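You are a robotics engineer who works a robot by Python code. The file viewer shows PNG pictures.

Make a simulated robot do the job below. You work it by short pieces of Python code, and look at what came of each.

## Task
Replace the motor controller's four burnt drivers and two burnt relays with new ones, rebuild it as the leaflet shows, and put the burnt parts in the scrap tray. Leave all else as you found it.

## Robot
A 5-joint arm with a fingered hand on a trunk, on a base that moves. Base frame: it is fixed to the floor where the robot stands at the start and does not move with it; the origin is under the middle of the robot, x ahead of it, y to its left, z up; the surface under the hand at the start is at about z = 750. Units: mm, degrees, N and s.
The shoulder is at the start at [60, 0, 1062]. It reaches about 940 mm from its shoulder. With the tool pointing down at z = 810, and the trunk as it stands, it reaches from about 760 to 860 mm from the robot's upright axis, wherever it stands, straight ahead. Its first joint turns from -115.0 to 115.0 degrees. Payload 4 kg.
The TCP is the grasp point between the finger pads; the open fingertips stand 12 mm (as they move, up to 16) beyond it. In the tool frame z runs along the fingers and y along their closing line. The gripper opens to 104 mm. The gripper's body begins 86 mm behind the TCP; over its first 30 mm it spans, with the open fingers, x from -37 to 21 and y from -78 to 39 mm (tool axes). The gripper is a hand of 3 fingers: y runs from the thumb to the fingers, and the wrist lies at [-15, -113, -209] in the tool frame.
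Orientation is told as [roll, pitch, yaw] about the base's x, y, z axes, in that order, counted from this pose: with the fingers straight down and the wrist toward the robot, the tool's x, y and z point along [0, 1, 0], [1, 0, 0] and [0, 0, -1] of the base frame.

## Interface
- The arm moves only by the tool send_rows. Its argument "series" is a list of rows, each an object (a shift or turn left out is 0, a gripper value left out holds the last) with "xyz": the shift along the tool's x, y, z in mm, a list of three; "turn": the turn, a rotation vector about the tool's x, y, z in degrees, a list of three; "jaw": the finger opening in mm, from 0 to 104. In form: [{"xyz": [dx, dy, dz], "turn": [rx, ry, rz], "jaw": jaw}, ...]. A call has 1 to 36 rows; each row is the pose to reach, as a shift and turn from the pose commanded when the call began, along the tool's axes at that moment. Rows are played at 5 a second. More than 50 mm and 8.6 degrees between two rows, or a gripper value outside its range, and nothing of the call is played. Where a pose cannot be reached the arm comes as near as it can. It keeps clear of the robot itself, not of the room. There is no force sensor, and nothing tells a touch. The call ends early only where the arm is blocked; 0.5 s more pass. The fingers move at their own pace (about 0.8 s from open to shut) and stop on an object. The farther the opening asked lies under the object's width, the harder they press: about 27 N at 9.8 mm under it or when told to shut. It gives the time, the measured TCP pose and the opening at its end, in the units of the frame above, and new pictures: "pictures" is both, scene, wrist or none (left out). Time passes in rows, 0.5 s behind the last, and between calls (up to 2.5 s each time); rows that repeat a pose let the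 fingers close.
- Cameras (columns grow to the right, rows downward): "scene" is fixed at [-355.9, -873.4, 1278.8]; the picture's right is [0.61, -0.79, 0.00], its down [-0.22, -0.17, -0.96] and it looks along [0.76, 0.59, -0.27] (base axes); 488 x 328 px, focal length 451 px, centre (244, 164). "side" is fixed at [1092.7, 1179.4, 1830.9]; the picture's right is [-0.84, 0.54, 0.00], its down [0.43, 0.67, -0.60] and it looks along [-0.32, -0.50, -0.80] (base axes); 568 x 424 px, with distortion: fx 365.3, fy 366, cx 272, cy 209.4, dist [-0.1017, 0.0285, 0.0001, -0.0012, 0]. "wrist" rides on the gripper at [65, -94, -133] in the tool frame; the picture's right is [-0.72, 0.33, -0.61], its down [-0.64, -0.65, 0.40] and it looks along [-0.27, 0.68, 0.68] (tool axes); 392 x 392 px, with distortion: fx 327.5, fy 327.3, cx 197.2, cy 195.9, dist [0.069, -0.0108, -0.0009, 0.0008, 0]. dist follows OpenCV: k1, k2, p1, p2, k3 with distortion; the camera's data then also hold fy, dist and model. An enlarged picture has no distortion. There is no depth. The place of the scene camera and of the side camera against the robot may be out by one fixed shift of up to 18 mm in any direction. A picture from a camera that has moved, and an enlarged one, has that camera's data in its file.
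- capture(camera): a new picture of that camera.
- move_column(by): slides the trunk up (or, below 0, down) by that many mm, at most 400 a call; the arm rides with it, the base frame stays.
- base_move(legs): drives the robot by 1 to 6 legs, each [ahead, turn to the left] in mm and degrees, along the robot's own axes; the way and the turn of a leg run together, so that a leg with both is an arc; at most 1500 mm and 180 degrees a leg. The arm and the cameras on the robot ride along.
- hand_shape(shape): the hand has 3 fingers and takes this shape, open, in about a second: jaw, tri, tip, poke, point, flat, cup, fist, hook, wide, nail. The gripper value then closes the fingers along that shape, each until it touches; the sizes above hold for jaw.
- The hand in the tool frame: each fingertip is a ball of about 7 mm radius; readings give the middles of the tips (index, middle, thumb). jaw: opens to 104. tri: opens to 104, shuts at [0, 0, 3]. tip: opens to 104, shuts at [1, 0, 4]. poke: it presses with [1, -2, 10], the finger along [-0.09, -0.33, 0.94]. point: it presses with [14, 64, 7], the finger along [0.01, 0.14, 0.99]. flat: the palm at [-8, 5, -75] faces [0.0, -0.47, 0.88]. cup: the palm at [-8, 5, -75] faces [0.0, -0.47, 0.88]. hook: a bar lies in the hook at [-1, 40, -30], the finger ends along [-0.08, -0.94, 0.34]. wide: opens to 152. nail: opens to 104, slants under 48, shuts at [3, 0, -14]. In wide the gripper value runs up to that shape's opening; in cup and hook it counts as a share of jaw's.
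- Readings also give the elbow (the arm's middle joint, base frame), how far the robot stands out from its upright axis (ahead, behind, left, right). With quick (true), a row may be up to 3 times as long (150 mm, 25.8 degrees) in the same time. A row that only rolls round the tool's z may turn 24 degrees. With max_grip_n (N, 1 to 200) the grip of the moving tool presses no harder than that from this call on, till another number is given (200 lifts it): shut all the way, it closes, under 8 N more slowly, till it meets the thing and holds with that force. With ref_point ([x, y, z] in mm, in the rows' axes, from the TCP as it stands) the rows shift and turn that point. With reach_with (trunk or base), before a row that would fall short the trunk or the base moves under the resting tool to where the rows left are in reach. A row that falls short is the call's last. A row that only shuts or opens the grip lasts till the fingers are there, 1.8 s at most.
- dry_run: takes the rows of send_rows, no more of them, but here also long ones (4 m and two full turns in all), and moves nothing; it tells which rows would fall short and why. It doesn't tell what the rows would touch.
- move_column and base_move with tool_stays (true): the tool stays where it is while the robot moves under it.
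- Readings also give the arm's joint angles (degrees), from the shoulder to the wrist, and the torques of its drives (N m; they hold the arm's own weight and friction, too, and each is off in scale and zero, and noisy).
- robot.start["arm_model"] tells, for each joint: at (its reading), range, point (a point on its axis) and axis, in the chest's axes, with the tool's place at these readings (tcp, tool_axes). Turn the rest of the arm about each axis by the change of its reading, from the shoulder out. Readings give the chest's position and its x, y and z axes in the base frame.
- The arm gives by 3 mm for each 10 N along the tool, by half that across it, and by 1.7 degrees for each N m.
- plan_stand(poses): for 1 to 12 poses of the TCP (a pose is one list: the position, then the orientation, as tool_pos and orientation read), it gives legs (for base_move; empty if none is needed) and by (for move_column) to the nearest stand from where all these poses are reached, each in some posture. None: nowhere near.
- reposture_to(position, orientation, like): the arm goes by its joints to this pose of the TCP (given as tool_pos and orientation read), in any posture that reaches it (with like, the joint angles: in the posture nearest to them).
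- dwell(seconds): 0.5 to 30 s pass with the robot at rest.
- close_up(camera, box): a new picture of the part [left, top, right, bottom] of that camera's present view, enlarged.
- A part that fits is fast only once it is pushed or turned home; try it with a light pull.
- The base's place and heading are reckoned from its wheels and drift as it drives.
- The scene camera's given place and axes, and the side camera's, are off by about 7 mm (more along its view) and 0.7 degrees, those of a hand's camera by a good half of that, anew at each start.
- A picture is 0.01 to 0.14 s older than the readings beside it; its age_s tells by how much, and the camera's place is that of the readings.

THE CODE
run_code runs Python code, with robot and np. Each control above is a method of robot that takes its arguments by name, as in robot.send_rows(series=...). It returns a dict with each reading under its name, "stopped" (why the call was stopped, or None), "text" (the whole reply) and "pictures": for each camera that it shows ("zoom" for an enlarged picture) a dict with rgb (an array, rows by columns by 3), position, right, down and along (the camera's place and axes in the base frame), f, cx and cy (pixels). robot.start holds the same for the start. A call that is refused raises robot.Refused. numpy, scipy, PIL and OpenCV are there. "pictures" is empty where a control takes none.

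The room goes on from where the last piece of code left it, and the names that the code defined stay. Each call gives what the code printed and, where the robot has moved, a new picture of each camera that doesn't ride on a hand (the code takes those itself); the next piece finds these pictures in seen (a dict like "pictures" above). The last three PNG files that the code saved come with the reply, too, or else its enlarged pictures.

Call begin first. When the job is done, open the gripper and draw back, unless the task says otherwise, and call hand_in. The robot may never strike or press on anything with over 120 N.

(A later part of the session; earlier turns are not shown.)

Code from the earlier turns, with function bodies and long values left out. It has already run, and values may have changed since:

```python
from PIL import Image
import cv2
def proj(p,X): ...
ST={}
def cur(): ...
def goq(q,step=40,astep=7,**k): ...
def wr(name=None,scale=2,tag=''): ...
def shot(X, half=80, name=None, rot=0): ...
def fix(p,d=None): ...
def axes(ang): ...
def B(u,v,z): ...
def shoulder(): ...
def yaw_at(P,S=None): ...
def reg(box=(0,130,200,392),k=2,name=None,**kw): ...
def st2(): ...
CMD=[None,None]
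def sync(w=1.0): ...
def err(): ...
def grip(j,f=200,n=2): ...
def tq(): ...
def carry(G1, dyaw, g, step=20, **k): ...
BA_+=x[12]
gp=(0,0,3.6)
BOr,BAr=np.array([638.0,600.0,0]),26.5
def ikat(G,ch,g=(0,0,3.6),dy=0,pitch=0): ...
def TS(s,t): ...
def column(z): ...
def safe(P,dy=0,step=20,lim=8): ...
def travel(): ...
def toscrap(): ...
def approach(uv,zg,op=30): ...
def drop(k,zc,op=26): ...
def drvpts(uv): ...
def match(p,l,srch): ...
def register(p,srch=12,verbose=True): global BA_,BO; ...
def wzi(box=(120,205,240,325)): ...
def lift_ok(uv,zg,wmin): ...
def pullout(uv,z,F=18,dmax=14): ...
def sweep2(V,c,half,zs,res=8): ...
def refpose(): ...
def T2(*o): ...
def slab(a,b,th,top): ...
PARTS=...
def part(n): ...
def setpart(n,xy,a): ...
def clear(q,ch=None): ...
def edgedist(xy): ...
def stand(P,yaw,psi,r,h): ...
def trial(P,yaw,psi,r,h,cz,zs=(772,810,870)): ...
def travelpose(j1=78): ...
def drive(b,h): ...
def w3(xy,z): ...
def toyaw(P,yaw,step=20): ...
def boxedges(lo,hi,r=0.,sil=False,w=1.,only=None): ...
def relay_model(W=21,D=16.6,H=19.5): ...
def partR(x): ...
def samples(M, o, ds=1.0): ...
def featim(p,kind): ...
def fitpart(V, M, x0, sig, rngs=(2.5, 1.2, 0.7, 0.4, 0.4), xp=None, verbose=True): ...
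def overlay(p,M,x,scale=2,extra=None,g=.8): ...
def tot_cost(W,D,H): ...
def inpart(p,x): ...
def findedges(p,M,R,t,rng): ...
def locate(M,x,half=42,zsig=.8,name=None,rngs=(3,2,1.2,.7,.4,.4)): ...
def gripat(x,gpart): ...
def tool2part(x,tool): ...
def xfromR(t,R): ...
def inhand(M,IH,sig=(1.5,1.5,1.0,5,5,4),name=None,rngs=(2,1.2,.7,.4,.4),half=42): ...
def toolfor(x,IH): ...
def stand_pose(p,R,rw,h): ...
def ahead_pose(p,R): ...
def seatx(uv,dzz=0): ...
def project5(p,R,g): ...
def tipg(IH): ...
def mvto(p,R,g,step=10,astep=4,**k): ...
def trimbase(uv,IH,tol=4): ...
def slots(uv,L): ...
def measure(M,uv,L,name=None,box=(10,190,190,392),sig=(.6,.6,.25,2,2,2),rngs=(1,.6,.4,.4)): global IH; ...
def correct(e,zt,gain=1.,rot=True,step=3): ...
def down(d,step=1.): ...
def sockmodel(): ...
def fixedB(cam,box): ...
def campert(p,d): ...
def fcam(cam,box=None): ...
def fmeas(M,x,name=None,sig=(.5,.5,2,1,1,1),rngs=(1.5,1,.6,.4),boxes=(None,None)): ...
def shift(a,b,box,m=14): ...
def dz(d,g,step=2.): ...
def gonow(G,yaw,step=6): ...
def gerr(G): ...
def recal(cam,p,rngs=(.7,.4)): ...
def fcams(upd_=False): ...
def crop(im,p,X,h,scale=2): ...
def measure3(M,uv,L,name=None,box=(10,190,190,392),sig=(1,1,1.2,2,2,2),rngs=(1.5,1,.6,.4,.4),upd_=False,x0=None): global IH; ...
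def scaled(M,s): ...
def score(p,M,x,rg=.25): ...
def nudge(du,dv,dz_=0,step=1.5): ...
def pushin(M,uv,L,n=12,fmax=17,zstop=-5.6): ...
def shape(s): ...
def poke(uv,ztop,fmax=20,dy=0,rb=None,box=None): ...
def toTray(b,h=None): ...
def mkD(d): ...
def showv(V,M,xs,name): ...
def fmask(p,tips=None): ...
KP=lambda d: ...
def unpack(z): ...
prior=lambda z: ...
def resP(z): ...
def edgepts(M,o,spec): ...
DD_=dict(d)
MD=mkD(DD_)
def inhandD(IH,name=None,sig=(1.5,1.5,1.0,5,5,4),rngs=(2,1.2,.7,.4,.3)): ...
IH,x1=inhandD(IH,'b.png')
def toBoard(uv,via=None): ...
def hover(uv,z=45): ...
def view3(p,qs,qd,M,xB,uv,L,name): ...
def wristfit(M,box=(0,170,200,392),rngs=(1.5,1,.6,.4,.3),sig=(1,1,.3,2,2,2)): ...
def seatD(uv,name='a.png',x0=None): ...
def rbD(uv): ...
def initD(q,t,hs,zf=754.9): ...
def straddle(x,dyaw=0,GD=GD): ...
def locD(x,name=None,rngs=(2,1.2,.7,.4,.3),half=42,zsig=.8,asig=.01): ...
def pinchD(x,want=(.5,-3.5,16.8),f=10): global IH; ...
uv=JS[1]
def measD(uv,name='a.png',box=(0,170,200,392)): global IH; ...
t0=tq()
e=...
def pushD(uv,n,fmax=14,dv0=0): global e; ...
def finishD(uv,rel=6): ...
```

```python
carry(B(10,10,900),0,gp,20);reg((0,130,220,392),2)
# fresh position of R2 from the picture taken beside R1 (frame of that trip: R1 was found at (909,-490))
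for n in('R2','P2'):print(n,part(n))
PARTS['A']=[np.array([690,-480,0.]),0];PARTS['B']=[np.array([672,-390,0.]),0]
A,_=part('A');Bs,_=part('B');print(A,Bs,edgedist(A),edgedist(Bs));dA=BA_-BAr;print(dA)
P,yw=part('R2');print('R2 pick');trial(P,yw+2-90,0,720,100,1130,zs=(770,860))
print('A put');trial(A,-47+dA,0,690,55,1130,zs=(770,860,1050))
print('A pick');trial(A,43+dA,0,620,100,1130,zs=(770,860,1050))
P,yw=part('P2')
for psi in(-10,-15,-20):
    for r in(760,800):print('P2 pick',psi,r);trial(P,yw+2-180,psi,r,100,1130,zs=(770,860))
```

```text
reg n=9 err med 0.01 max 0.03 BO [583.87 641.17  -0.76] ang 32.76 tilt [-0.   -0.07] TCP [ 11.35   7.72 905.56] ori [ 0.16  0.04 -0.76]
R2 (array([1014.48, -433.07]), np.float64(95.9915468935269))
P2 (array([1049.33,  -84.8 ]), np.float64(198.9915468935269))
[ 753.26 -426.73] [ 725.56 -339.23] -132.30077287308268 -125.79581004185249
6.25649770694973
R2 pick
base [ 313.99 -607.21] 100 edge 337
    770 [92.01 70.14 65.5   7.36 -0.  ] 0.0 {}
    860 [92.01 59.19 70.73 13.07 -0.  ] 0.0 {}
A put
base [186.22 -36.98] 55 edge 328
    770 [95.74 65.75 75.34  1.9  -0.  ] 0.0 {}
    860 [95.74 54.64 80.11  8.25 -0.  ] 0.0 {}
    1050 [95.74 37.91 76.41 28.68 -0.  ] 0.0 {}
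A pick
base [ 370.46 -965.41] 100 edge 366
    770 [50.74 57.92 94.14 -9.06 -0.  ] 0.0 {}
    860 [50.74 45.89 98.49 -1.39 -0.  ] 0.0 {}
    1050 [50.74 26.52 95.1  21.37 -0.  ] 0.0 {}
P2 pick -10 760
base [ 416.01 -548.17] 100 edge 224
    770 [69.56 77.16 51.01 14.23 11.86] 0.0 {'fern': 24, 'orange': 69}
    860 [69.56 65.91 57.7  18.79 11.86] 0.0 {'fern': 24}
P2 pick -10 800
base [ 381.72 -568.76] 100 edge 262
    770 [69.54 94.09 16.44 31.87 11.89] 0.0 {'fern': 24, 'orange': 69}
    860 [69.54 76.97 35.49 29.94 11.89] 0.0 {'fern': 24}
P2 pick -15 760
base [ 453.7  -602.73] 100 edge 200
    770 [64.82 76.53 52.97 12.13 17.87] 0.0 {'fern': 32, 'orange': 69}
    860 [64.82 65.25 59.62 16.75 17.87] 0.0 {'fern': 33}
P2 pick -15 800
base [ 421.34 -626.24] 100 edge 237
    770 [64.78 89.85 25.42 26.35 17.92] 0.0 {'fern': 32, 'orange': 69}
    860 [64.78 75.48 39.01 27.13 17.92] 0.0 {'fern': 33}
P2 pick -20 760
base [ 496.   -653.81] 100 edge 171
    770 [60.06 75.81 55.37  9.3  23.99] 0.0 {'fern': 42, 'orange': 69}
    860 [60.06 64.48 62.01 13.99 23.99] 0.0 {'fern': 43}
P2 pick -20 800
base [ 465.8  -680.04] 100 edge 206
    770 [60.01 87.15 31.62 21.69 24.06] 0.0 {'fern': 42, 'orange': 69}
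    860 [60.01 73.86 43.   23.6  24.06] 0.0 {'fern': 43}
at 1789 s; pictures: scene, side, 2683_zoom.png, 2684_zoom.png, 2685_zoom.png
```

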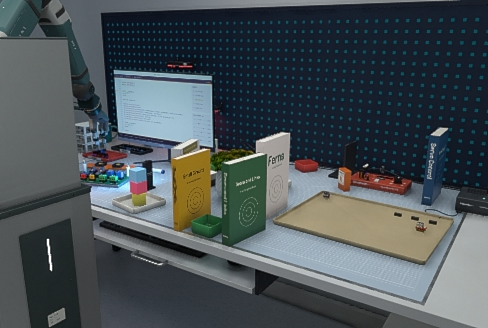

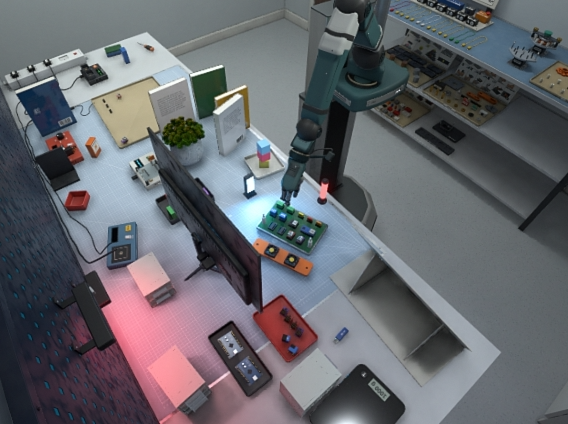

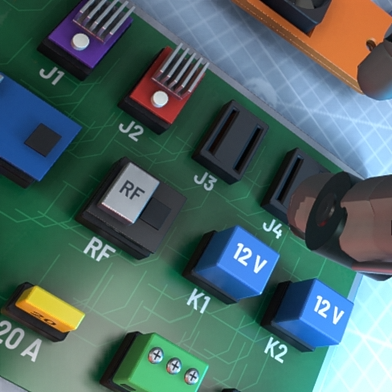

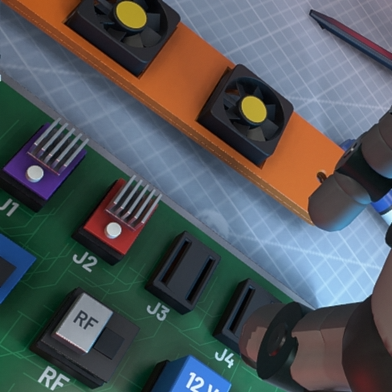

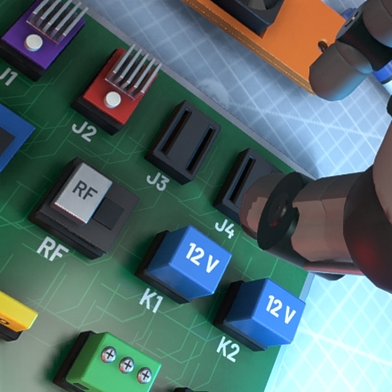

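```python
P,yw=part('R2');P=P+[8,-6];ty=yw+2-90
b=trial(P,ty,0,715,75,1130,zs=(770,))
toTray(b,75)
def over(P,z=860,off=(-10,-15)):
    j1=ST['robot x, y, heading'][2]-yaw_at(P);goq([j1,18,0,117,0,8,0]);sync();print('j1',j1,cur()[0])
    S=shoulder()[:2];d=(P-S)/np.linalg.norm(P-S);n=np.array([-d[1],d[0]]);Q=P+off[0]*d+off[1]*n
    print(safe(w3(S+(Q-S)*min(1,640/np.linalg.norm(Q-S)),1010),0,25));column(1130);print(safe(w3(Q,z),0,20))
over(P)
p=fix(wr('a.png'));q=fix(shot(w3(P,766),40,'b.png'))
```

```text
base [ 301.   -611.38] 75 edge 351
    770 [67.01 69.34 67.25  6.4  -0.  ] 0.0 {}
edge 350.57129080535
legs [[-893.0995611337951, 0.0], [0.0, -24.831489056085275]]
base [306.4, -610.0, 75.7] wanted [ 301.   -611.38] 75
j1 67.78697730990872 [ 847.9 -462.8 1117.3]
{}
{}
at 1805 s; pictures: scene, side, a.png, b.png
```

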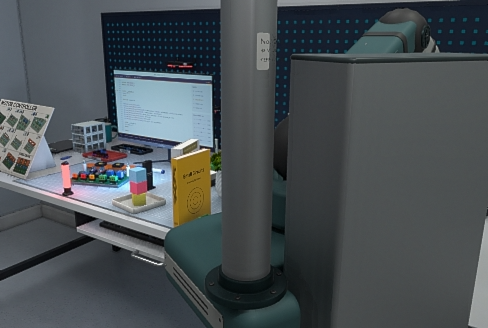

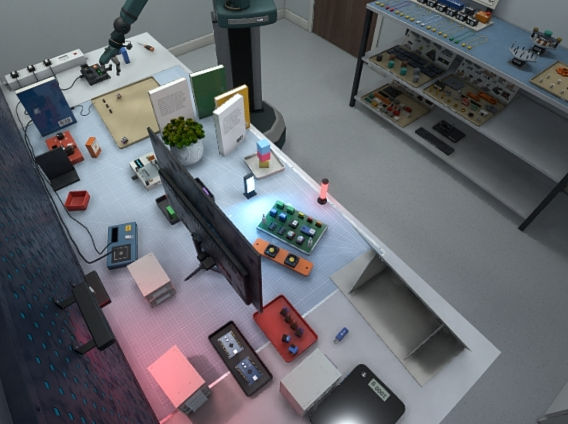

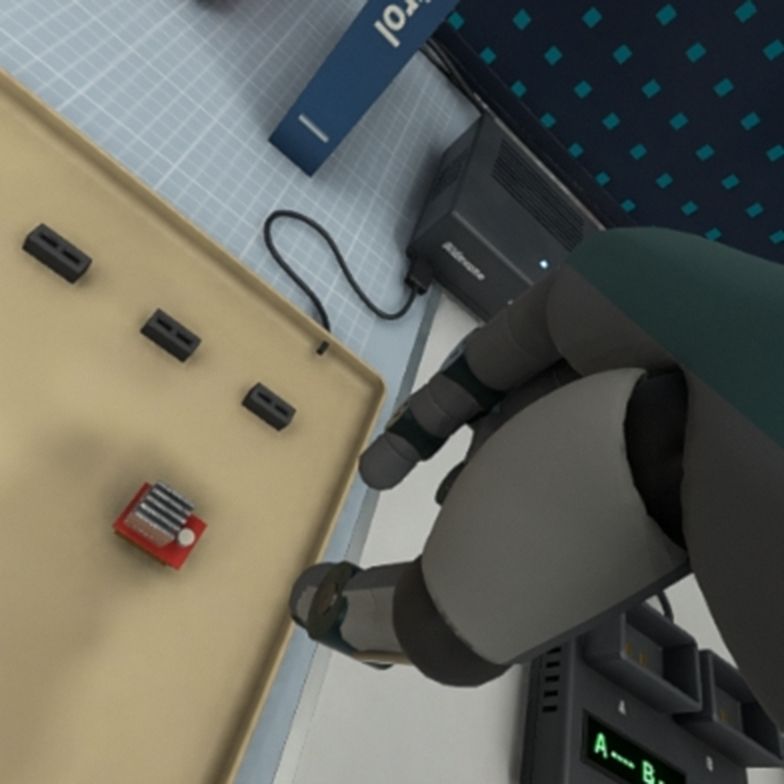

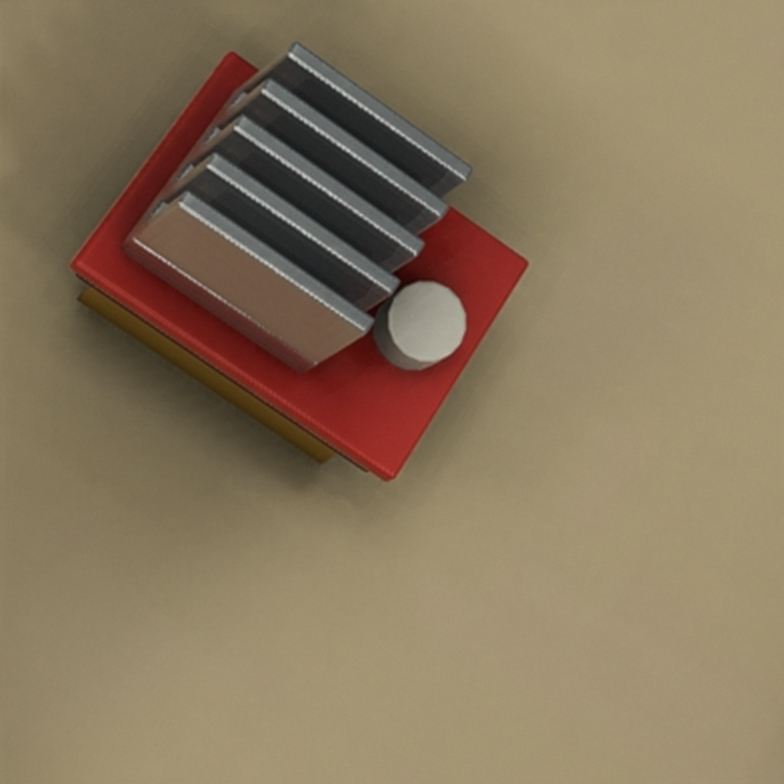

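```python
x=initD(q,(427,321),(331,185));print(x);x,_=locD(x,half=40);print('psi',x[5]-90-yaw_at(x))
GS=(0,3.9,13.0)
x,G=straddle(x,-90,GS);print(tool2part(x,cur())[0])
```

```text
[1026.13 -428.52  760.9     0.      0.     97.32]
  locD [1026.29 -428.47  760.43   -0.     -0.     97.51] score 0.65
psi -1.2310877354283942
{}
  locD [1024.   -428.44  760.39   -0.     -0.     97.54] score 0.61
  locD [1023.   -428.77  760.13   -0.     -0.     97.8 ] score 0.33
[-1.53 -0.57 -1.07]
  locD [1027.15 -428.53  760.1    -0.     -0.     97.79] score 0.35
left to go [ 4.72  1.77 -1.7 ] [[0.6, 20.9, 3.2], [-9.2, -4.0, -47.1], [-0.5, -22.0, 2.9]] [-21.29  -6.07  -0.51] [1.0, -0.1, 7.6]
[-3.03  4.9  18.26]
at 1810 s; pictures: scene, side, a.png, b.png
```

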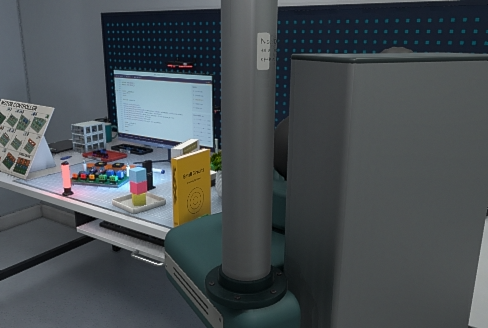

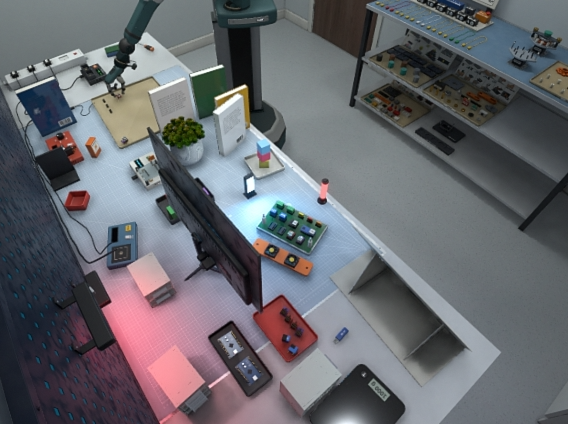

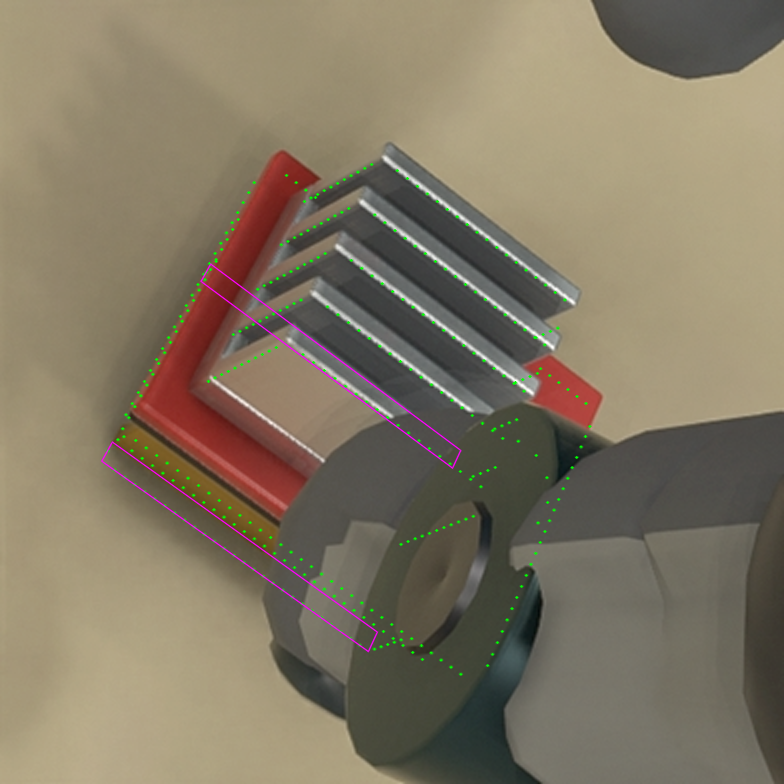

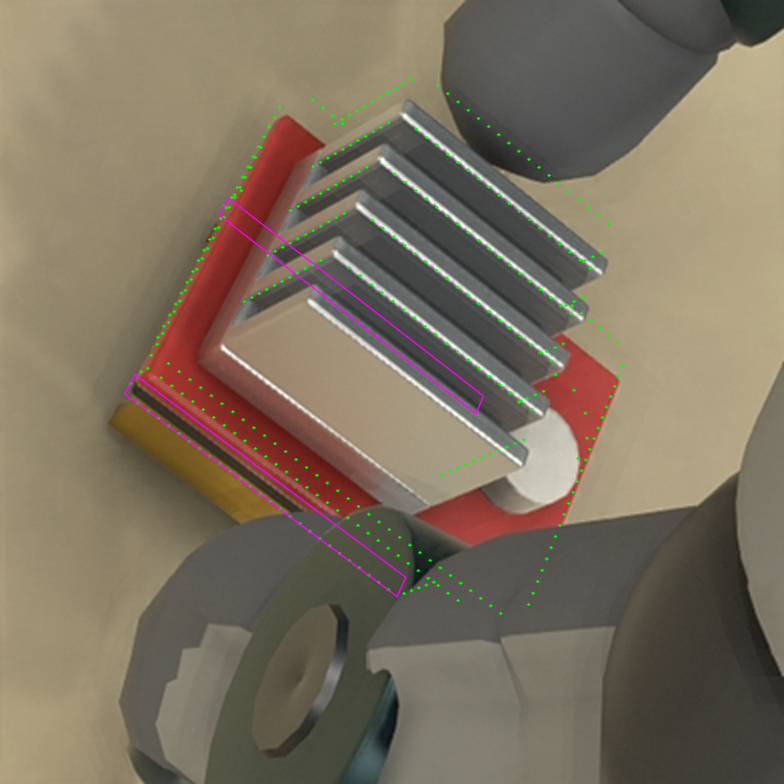

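```python
MDp=dict(MD);MDp['edges']=MD['edges'][:12]+MD['edges'][64:80]
def locP(x,name=None,rngs=(1.5,.8,.4,.3),half=42,zsig=.5,asig=.01,quiet=False):
    p=fmask(fix(shot(x[:3]+[0,0,6],half)));best=None;e1,e2=axes(x[5])
    for du in(0,1.5,-1.5,3,-3):
        for dv in(0,2,-2):
            x0=x.copy();x0[:3]+=du*e1+dv*e2;y=fitpart([p],MDp,x0,[6,6,zsig,asig,asig,8],rngs=rngs,verbose=False);s=score(p,MDp,y,.3)
            if best is None or s>best[0]+.01:best=(s,y)
    print('  locP',best[1],'score %.2f'%best[0])
    if name:Image.fromarray(overlay(p,MD,best[1])).save(name)
    return best[1],p
x[2]=760.6;x,_=locP(x,'b.png');print(tool2part(x,cur())[0])
```

```text
locP [1024.3  -426.63  760.6    -0.     -0.     97.92] score 0.31
[-0.75  2.33 17.79]
at 1810 s; pictures: b.png
```

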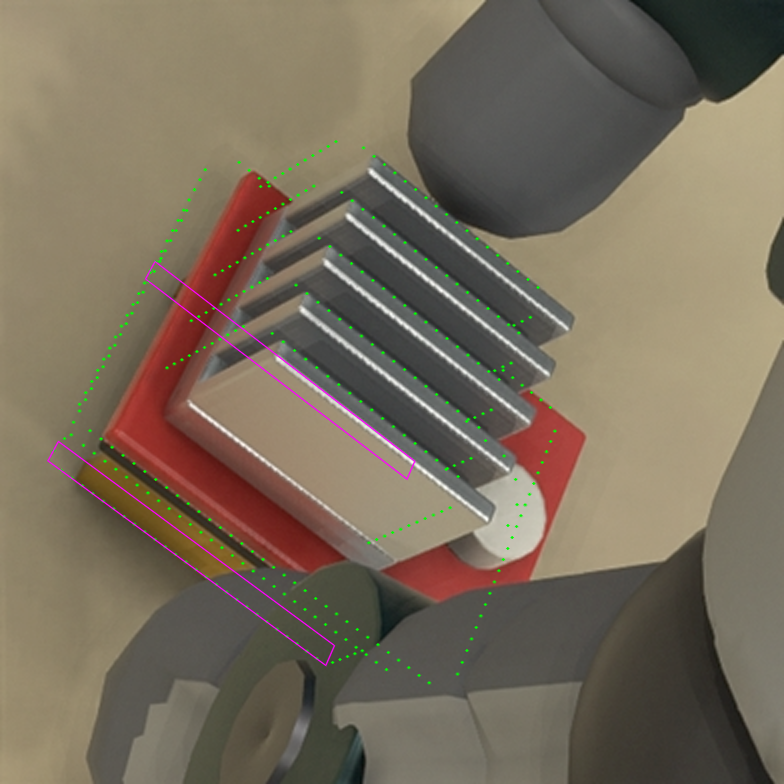

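```python
from scipy.optimize import minimize
def corners(lo,hi): return np.array([[a,b,c] for a in(lo[0],hi[0]) for b in(lo[1],hi[1]) for c in(lo[2],hi[2])],float)
d_=DD_;C_PCB=corners((-d_['w'],-d_['l'],d_['zb']),(d_['w'],d_['l'],d_['zt']));C_HS=corners((-7.4,d_['v0'],d_['zt']),(7.4,d_['v1'],d_['hz']))
C_TR=np.array([[3.05*np.cos(a),d_['tv']+3.05*np.sin(a),z] for a in np.linspace(0,6.28,12) for z in(d_['zt'],d_['tz'])])
def pcbmask(p):
    hsv=cv2.cvtColor(np.asarray(p['rgb']),cv2.COLOR_RGB2HSV);H=hsv[...,0].astype(int);S=hsv[...,1]
    return ((((H<7)|(H>170))&(S>140))|((H>122)&(H<150)&(S>85))).astype('f4')*(hsv[...,2]>35)
def rend(p,x):
    H,W=p['rgb'].shape[:2];m=np.zeros((H,W),'u1');R=partR(x)
    for C,c in((C_PCB,255),(C_HS,0),(C_TR,0)):
        cv2.fillConvexPoly(m,cv2.convexHull((proj(p,C@R.T+x[:3])*16).astype('i4')),c,cv2.LINE_AA,4)
    return m.astype('f4')/255
def colfit(p,x):
    T=pcbmask(p);ok=p['mask'].astype('f4') if 'mask' in p else 1
    def f(t):
        y=x.copy();y[[0,1,5]]+=t*[1,1,2];m=rend(p,y)*ok;return -(m*T).sum()/(m.sum()+(T*ok).sum()-(m*T).sum()+1)
    s=minimize(f,np.zeros(3),method='Nelder-Mead',options=dict(initial_simplex=np.vstack([np.zeros(3),2*np.eye(3)])-.5,xatol=.03,fatol=1e-4))
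    y=x.copy();y[[0,1,5]]+=s.x*[1,1,2];return y,-s.fun
def locD(x,name=None,rngs=None,half=42,**k):
    p=fmask(fix(shot(x[:3]+[0,0,6],half)));y,iou=colfit(p,x)
    y2=fitpart([p],MD,y,[.5,.5,.3,.01,.01,1.5],rngs=(.4,.3),verbose=False)
    print('  locD',y2,'iou %.2f'%iou,'refined by',(y2-y)[[0,1,2,5]],'score %.2f'%score(p,MD,y2,.3))
    if name:Image.fromarray(overlay(p,MD,y2)).save(name)
    return y2,p
x,_=locD(x,'b.png');print(tool2part(x,cur())[0])
```

```text
locD [1024.67 -428.63  760.56   -0.     -0.     97.67] iou 0.87 refined by [-0.27  0.38 -0.05 -0.  ] score 0.44
[-2.79  2.44 17.8 ]
at 1810 s; pictures: b.png
```

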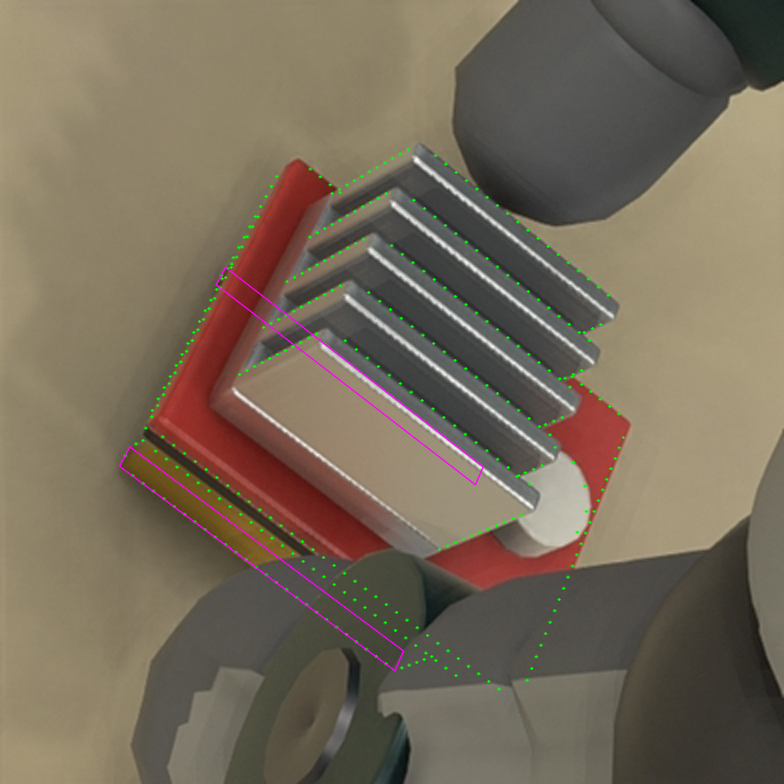

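```python
def inhandD(IH,name=None,sig=(1.,1.,.6,4,4,3),rngs=(.8,.5,.3)):
    P_,R_=cur();x=xfromR(P_+R_@IH[0],R_@IH[1]);p=fmask(fix(shot(x[:3]+[0,0,6],42)));x,iou=colfit(p,x);best=None
    for dp,dr in[(0,0),(4,0),(-4,0),(0,4),(0,-4)]:
        x0=x.copy();x0[3]+=dp;x0[4]+=dr;x0[:3]+=(partR(x)-partR(x0))@[0,0,4.5];y=fitpart([p],MD,x0,sig,rngs=rngs,verbose=False);s=score(p,MD,y,.3)
        if best is None or s>best[0]+.02:best=(s,y)
    x=best[1]
    if name:Image.fromarray(overlay(p,MD,x)).save(name)
    t,Q=tool2part(x,p['tool']);print('  x',x,'iou %.2f score %.2f'%(iou,best[0]),'| in hand',t,'w',ST['gripper_width']);return (t,Q),x
pinchD(x,(-3.0,.2,16.3))
```

```text
locD [1023.63 -428.7   760.52   -0.     -0.     98.04] iou 0.89 refined by [-0.21  0.03 -0.04  0.35] score 0.25
[-3.34  0.2  16.02] [-21.91  -5.78  -0.59]
9.1 [[1.2, 10.1, 3.8], [-9.0, -3.3, -53.7], [-0.4, -13.3, 3.1]] [-21.58  -5.97  -0.55]
  x [1022.7  -428.68  760.28   -0.77    1.24  101.25] iou 0.83 score 0.32 | in hand [-3.2  -0.72 16.16] w 9.1
  x [1022.79 -428.43  768.6    -0.19    1.55  100.5 ] iou 0.92 score 0.34 | in hand [-2.93 -0.82 16.25] w 9.1
at 1814 s; pictures: scene, side, a.png, b.png
```

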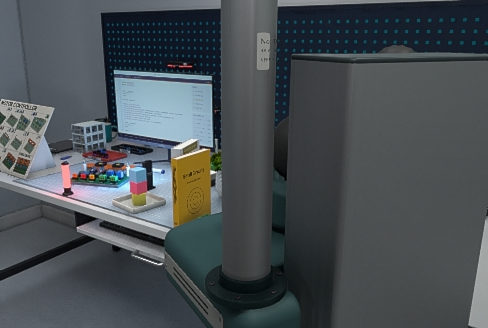

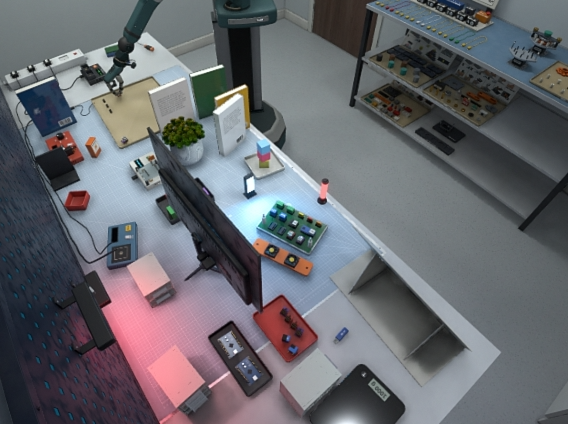

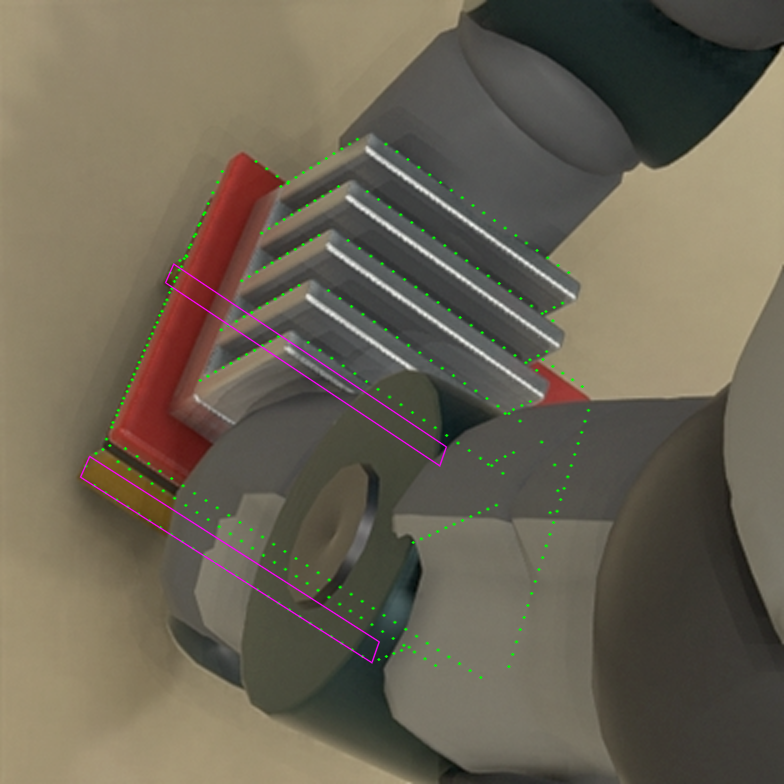

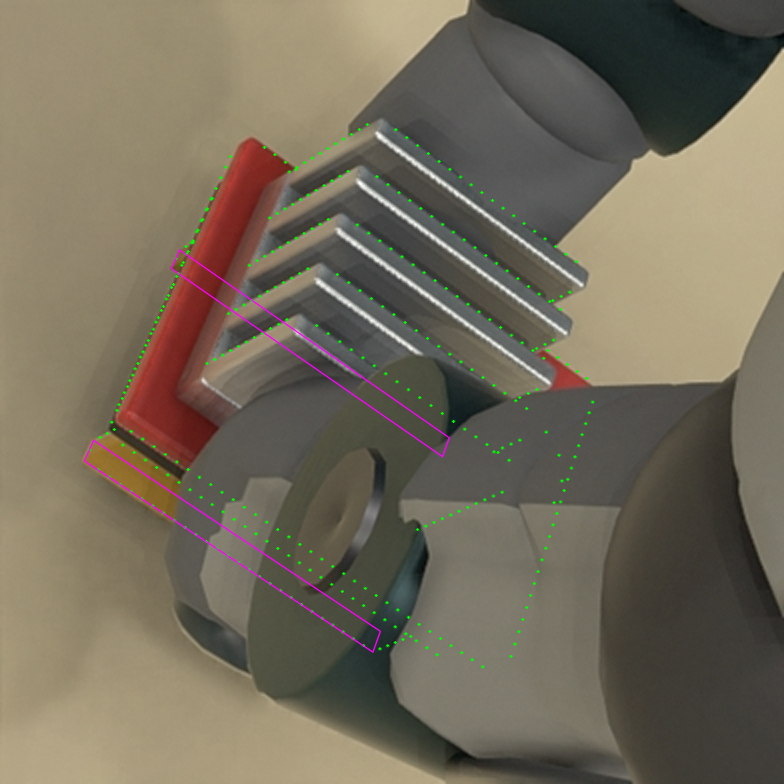

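```python
def raise_(via=None):
    G=CMD[0]+CMD[1]@np.array(gp);mvto(CMD[0]+[0,0,40],CMD[1],gp,10)
    S=shoulder();d=G[:2]-S[:2];d/=np.linalg.norm(d);a=via if via is not None else S[:2]+d*600
    print(safe(w3(a,900),0,20));column(1240);a2=S[:2]+(a-S[:2])/np.linalg.norm(a-S[:2])*540;print(safe(w3(a2,1105),0,25))
raise_();travelpose(70)
b=trial(A,-45,0,700,55,1130,zs=(770,860,1050));drive(b,55)
over(A,860,(0,0));p=fix(wr('a.png'));print(proj(p,w3(A,751))*2,ST['orientation'])
```

```text
{}
{}
base [213.19   8.42] 55 edge 291
    770 [100.    67.12  72.23   3.65  -0.  ] 0.0 {}
    860 [100.    56.09  77.12   9.79  -0.  ] 0.0 {}
    1050 [100.    39.71  73.33  29.96  -0.  ] 0.0 {}
legs [[0.0, 22.77130011801205], [625.4002516858797, 0.0], [0.0, -43.57130011801206]]
base [213.9, 10.8, 55.8] wanted [213.19   8.42] 55
j1 100.79979545320248 [ 632.6 -306.3 1113.6]
{}
{}
[[187.   602.36]] [0.0, 0.0, -45.1]
at 1835 s; pictures: scene, side, a.png
```

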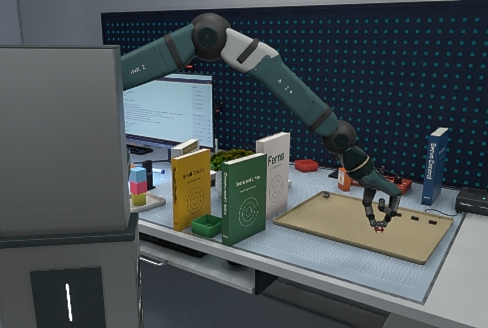

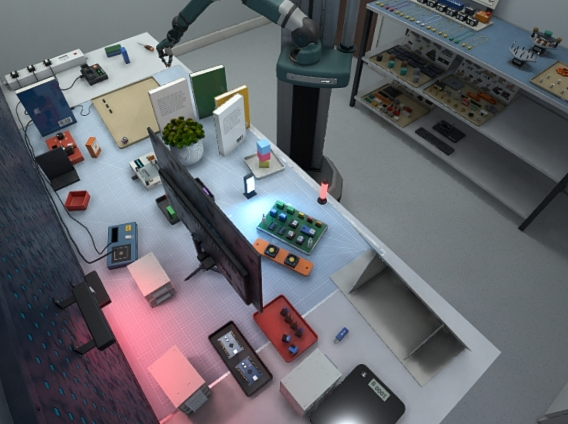

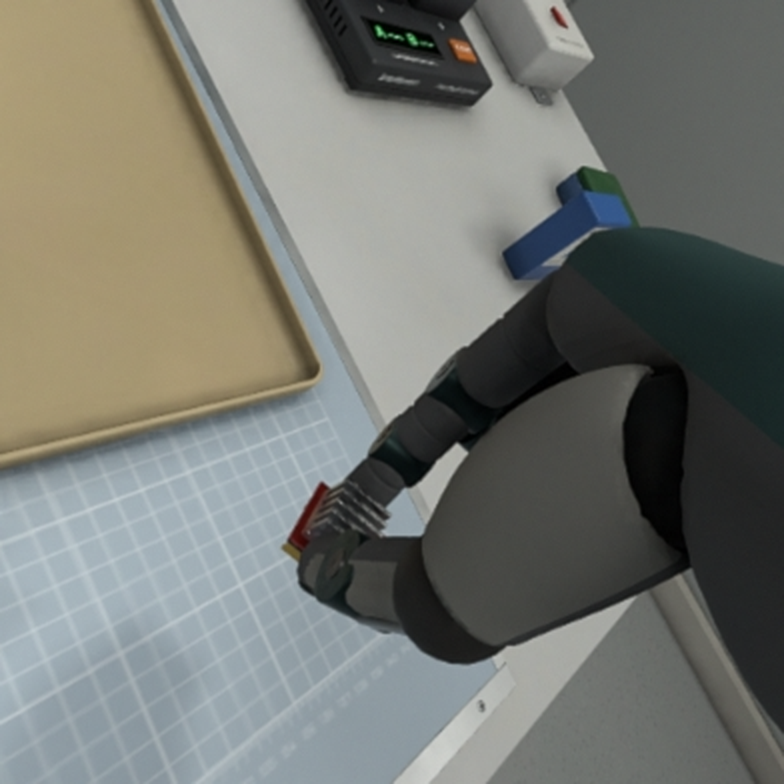

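```python
def putdown(xy,zsurf=751.2):
    global IH
    IH,x=inhandD(IH);ty=np.degrees(np.arctan2(CMD[1][1,1],CMD[1][0,1]))
    xt=np.r_[xy,zsurf+6+25,0,0,x[5]];p_,R_=toolfor(xt,IH);G=p_+R_@np.array(gp);toyaw(G,ty,12);sync()
    IH,x=inhandD(IH);xt=np.r_[x[:2],zsurf+6+4.5,0,0,x[5]];mvto(*toolfor(xt,IH),tipg(IH),5);t0=tq()
    for i in range(9):
        down(1.);dF=(tq()[0]-t0[0]);er=cur()[0]-CMD[0];zt=(cur()[0]+cur()[1]@tipg(IH))[2];print('  dT %.2f'%dF,'tip z %.1f'%zt,er)
        if dF>1.2:break
    IH,x=inhandD(IH,'a.png');down(-.7)
    grip(20,10,2);grip(28,10,2);mvto(CMD[0]+[0,0,12],CMD[1],gp,3);mvto(CMD[0]+[0,0,35],CMD[1],gp,8);sync()
    x[3:5]=0;x,_=locD(x,'b.png');return x
xR=putdown(A)
```

```text
x [ 751.27 -427.28  847.01   -0.59    1.32   43.14] iou 0.89 score 0.29 | in hand [-1.98 -0.74 16.39] w 10.4
  x [ 752.84 -424.97  781.69   -0.49    1.42   43.49] iou 0.84 score 0.26 | in hand [-2.09 -0.6  16.5 ] w 10.4
  dT 0.44 tip z 755.0 [-0.04 -1.92  0.28]
  dT 0.56 tip z 753.9 [ 0.36 -1.02  0.18]
  dT 0.53 tip z 752.4 [-0.14 -2.62 -0.32]
  dT 0.33 tip z 750.4 [ 1.16 -2.92 -1.32]
  dT 0.87 tip z 750.4 [ 0.76 -2.52 -0.32]
  dT 0.21 tip z 749.9 [ 0.06 -2.82  0.18]
  dT 1.05 tip z 749.7 [ 0.16 -2.92  0.98]
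  dT 2.00 tip z 749.5 [ 0.06 -2.92  1.78]
  x [ 752.71 -428.87  755.46   -0.89   -0.44   47.62] iou 0.84 score 0.32 | in hand [-2.93 -0.08 16.53] w 10.2
  locD [ 751.9  -428.09  755.45    0.     -0.     46.31] iou 0.89 refined by [-0.13  0.03 -0.01  0.  ] score 0.36
at 1847 s; pictures: scene, side, a.png, b.png
```

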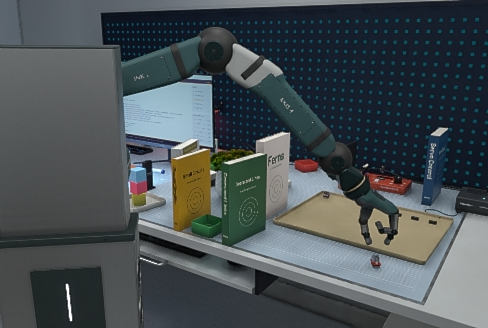

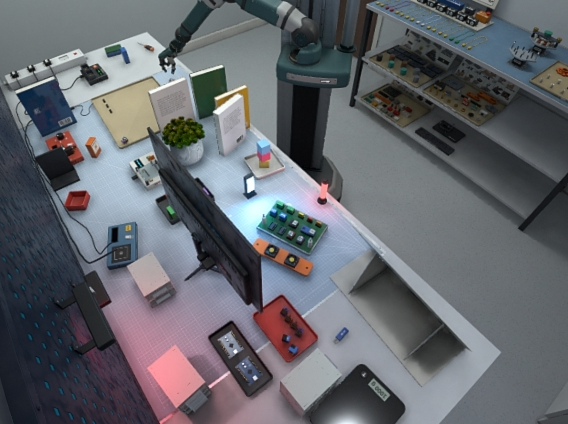

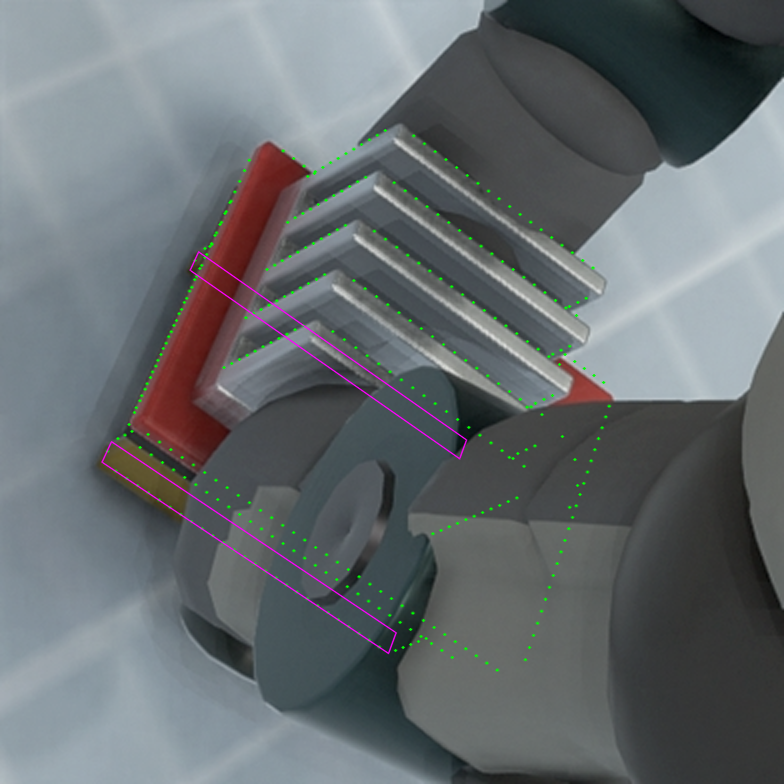

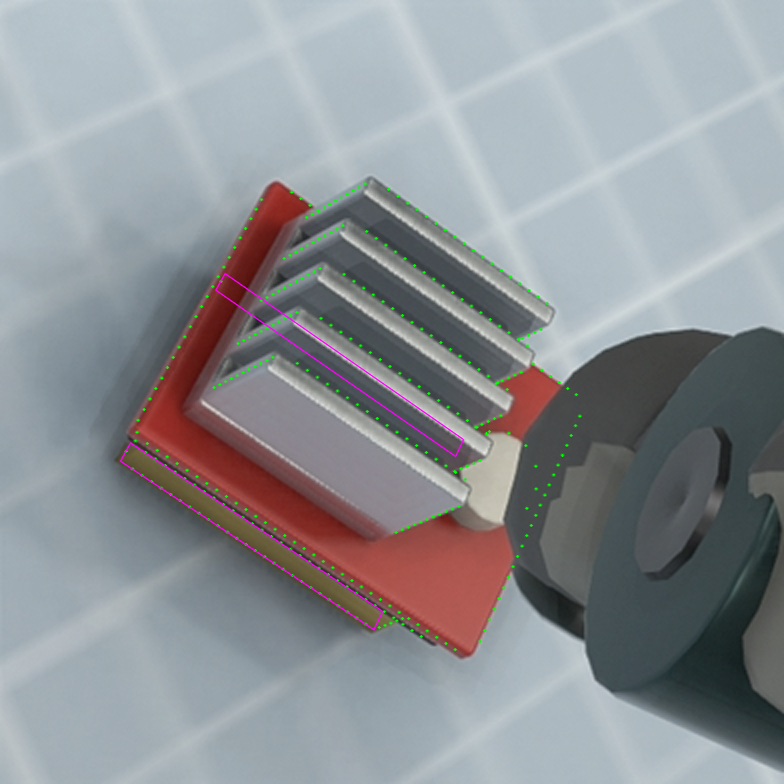

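```python
setpart('R2',xR[:2],xR[5]);raise_(via=xR[:2]+[-60,60]);travelpose(78)
P,yw=part('R2');b=trial(P,yw,0,620,100,1130,zs=(770,860,1050));x0_,y0_b,_=ST['robot x, y, heading']
print([round(edgedist(np.array([x0_,y0_b])*(1-t)+b*t)) for t in(0,.5,.7,.8,1)])
drive(b,None);over(P);q=fix(shot(w3(P,762),40,'b.png'));p=fix(wr('a.png'))
```

```text
{}
{}
base [ 344.94 -945.89] 100 edge 386
    770 [53.69 57.92 94.14 -9.06 -0.  ] 0.0 {}
    860 [53.69 45.89 98.49 -1.39 -0.  ] 0.0 {}
    1050 [53.69 26.52 95.1  21.37 -0.  ] 0.0 {}
[290, 338, 357, 367, 386]
legs [[0.0, 41.899194494009436], [-965.6248028187043, 0.0]]
base [336.8, -963.6, 97.8] wanted [ 344.94 -945.89] None
j1 50.51331204705223 [ 676.7 -506.4 1116.4]
{}
{}
at 1868 s; pictures: scene, side, b.png, a.png
```

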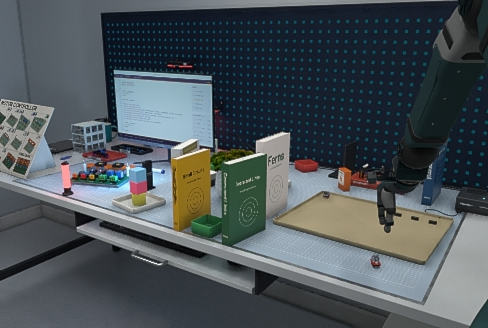

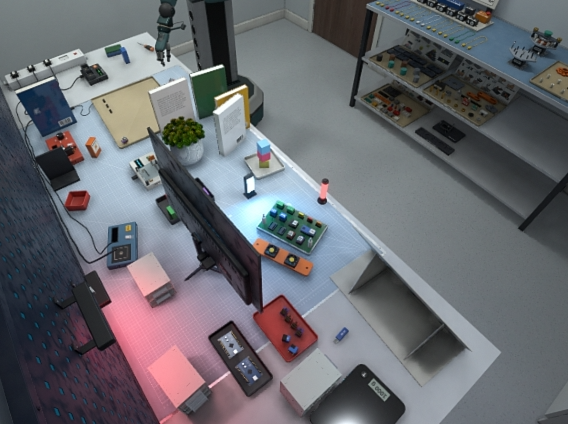

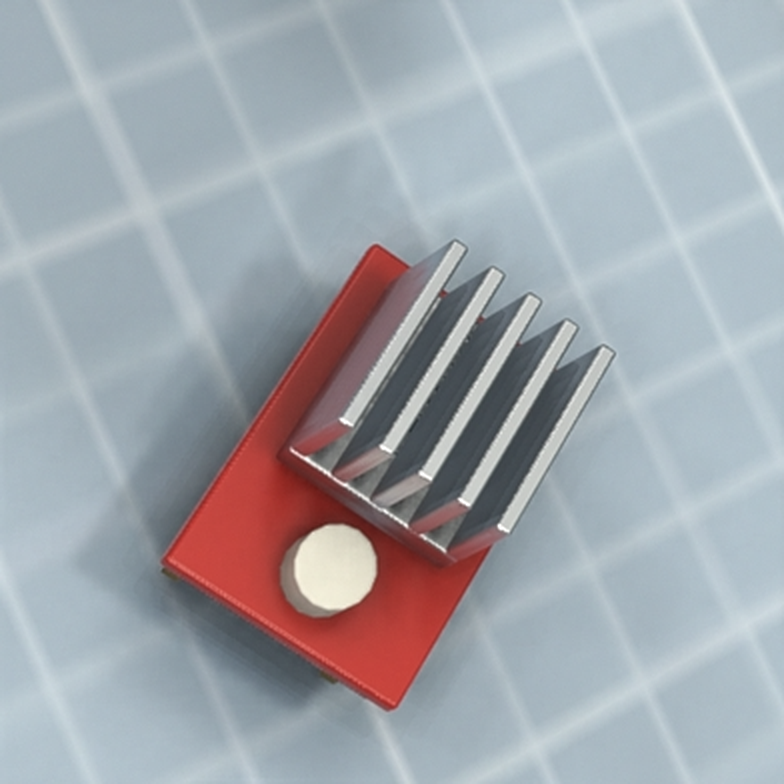

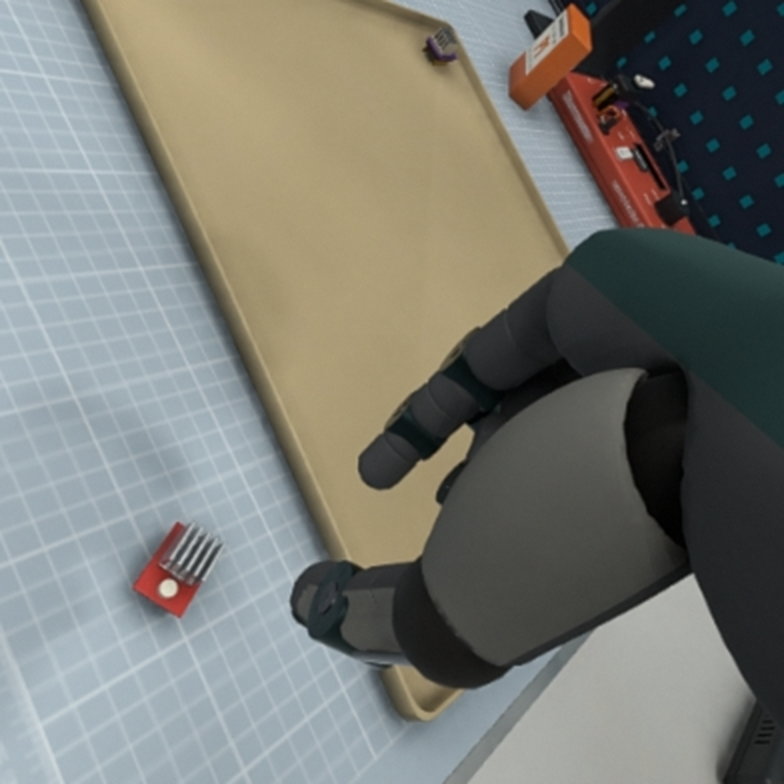

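```python
def locD(x,name=None,rngs=None,half=42,**k):
    p=fmask(fix(shot(x[:3]+[0,0,6],half)));y,iou=colfit(p,x)
    y2=fitpart([p],MD,y,[.5,.5,.3,.01,.01,1.5],rngs=(.4,.3),verbose=False)
    y2=fitpart([p],MD,y2,[2,2,.8,.01,.01,2],rngs=(.3,),verbose=False)
    print('  locD',y2,'iou %.2f'%iou,'refined by',(y2-y)[[0,1,2,5]],'score %.2f'%score(p,MD,y2,.3))
    if name:Image.fromarray(overlay(p,MD,y2)).save(name)
    return y2,p
x=initD(q,(336,565),(479,385),750.7);print(x);x,_=locD(x,half=40);x,_=locD(x,half=40);print('psi',x[5]-yaw_at(x))
x,G=straddle(x);print(tool2part(x,cur())[0])
```

```text
[ 750.79 -433.31  756.7     0.      0.     47.34]
  locD [ 751.25 -433.13  756.61    0.      0.     46.65] iou 0.89 refined by [ 0.07  0.06 -0.09 -0.08] score 0.55
  locD [ 751.28 -433.12  756.55    0.      0.     46.65] iou 0.89 refined by [ 0.04  0.08 -0.06  0.13] score 0.56
psi -0.26819001439726264
{}
  locD [ 751.33 -432.4   756.54    0.      0.     46.94] iou 0.90 refined by [-0.02  0.1  -0.01  0.36] score 0.48
  locD [ 751.99 -432.09  756.42    0.      0.     46.91] iou 0.92 refined by [ 0.13  0.19 -0.12  0.25] score 0.34
[ 0.45 -0.35 -0.28]
  locD [ 750.75 -432.64  755.89    0.      0.     47.08] iou 0.94 refined by [ 0.12  0.14 -0.52  0.3 ] score 0.34
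left to go [-1.1   0.21  0.09] [[0.4, 21.4, 4.0], [-9.7, -3.8, -47.1], [-0.1, -22.0, 3.6]] [-19.72  -5.03  -0.6 ] [0.0, -0.2, 46.9]
[ 0.93 -4.55 17.29]
at 1872 s; pictures: scene, side, a.png, b.png
```

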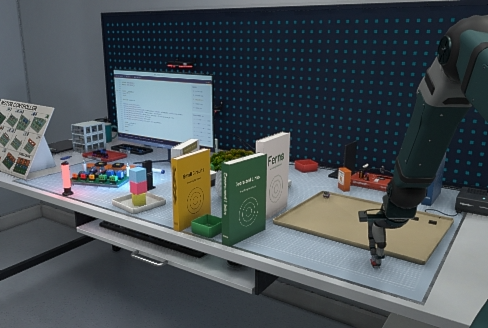

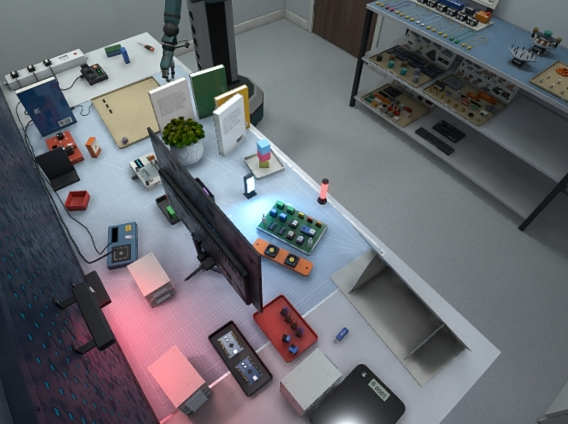

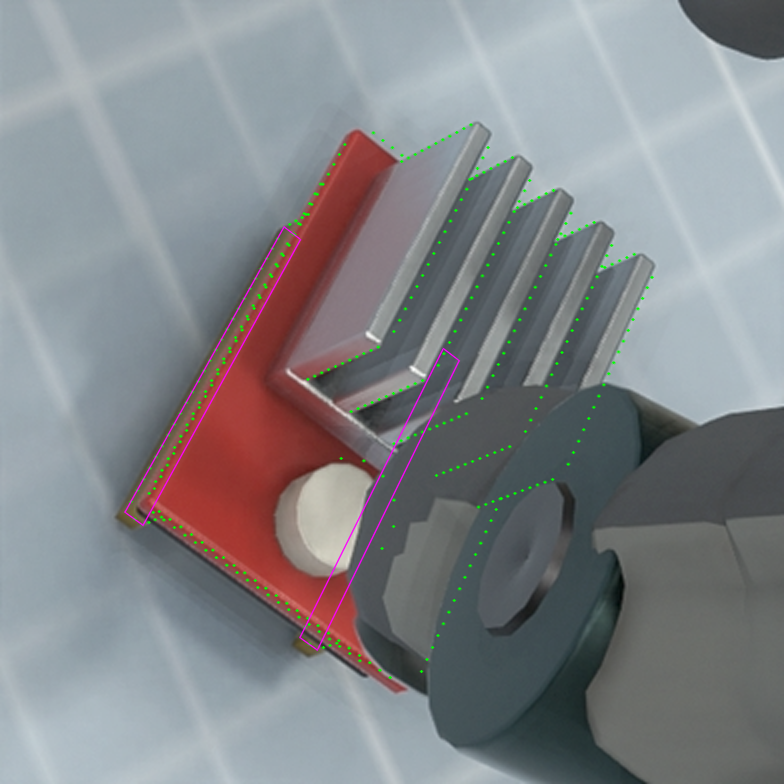

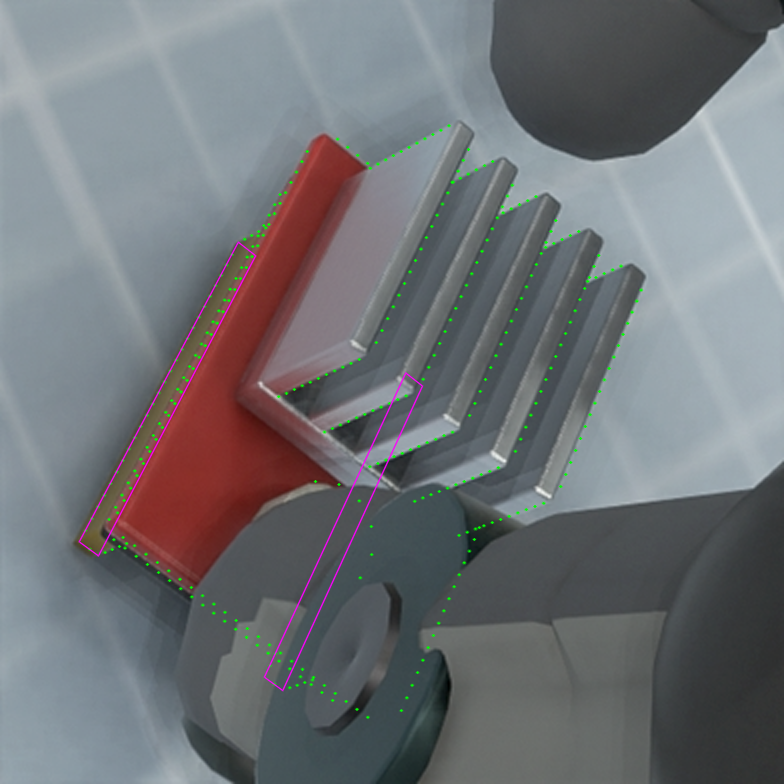

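```python
pinchD(x,(.5,-3.5,16.9))
```

```text
locD [ 750.56 -432.67  755.57    0.     -0.     47.16] iou 0.94 refined by [ 0.01  0.13 -0.33  0.37] score 0.35
[-0.05 -3.54 17.62] [-20.01  -4.66  -0.59]
9.2 [[1.2, 9.4, 4.1], [-8.3, -3.3, -57.2], [-0.4, -14.3, 2.9]] [-18.93  -4.46  -0.45]
  x [ 749.44 -433.84  755.63    0.96   -0.25   48.46] iou 0.77 score 0.32 | in hand [-0.1  -5.09 17.55] w 9.2
  x [ 750.42 -433.83  763.93    1.34   -1.02   48.48] iou 0.77 score 0.27 | in hand [-0.3  -5.03 17.56] w 9.2
at 1876 s; pictures: scene, side, a.png, b.png
```

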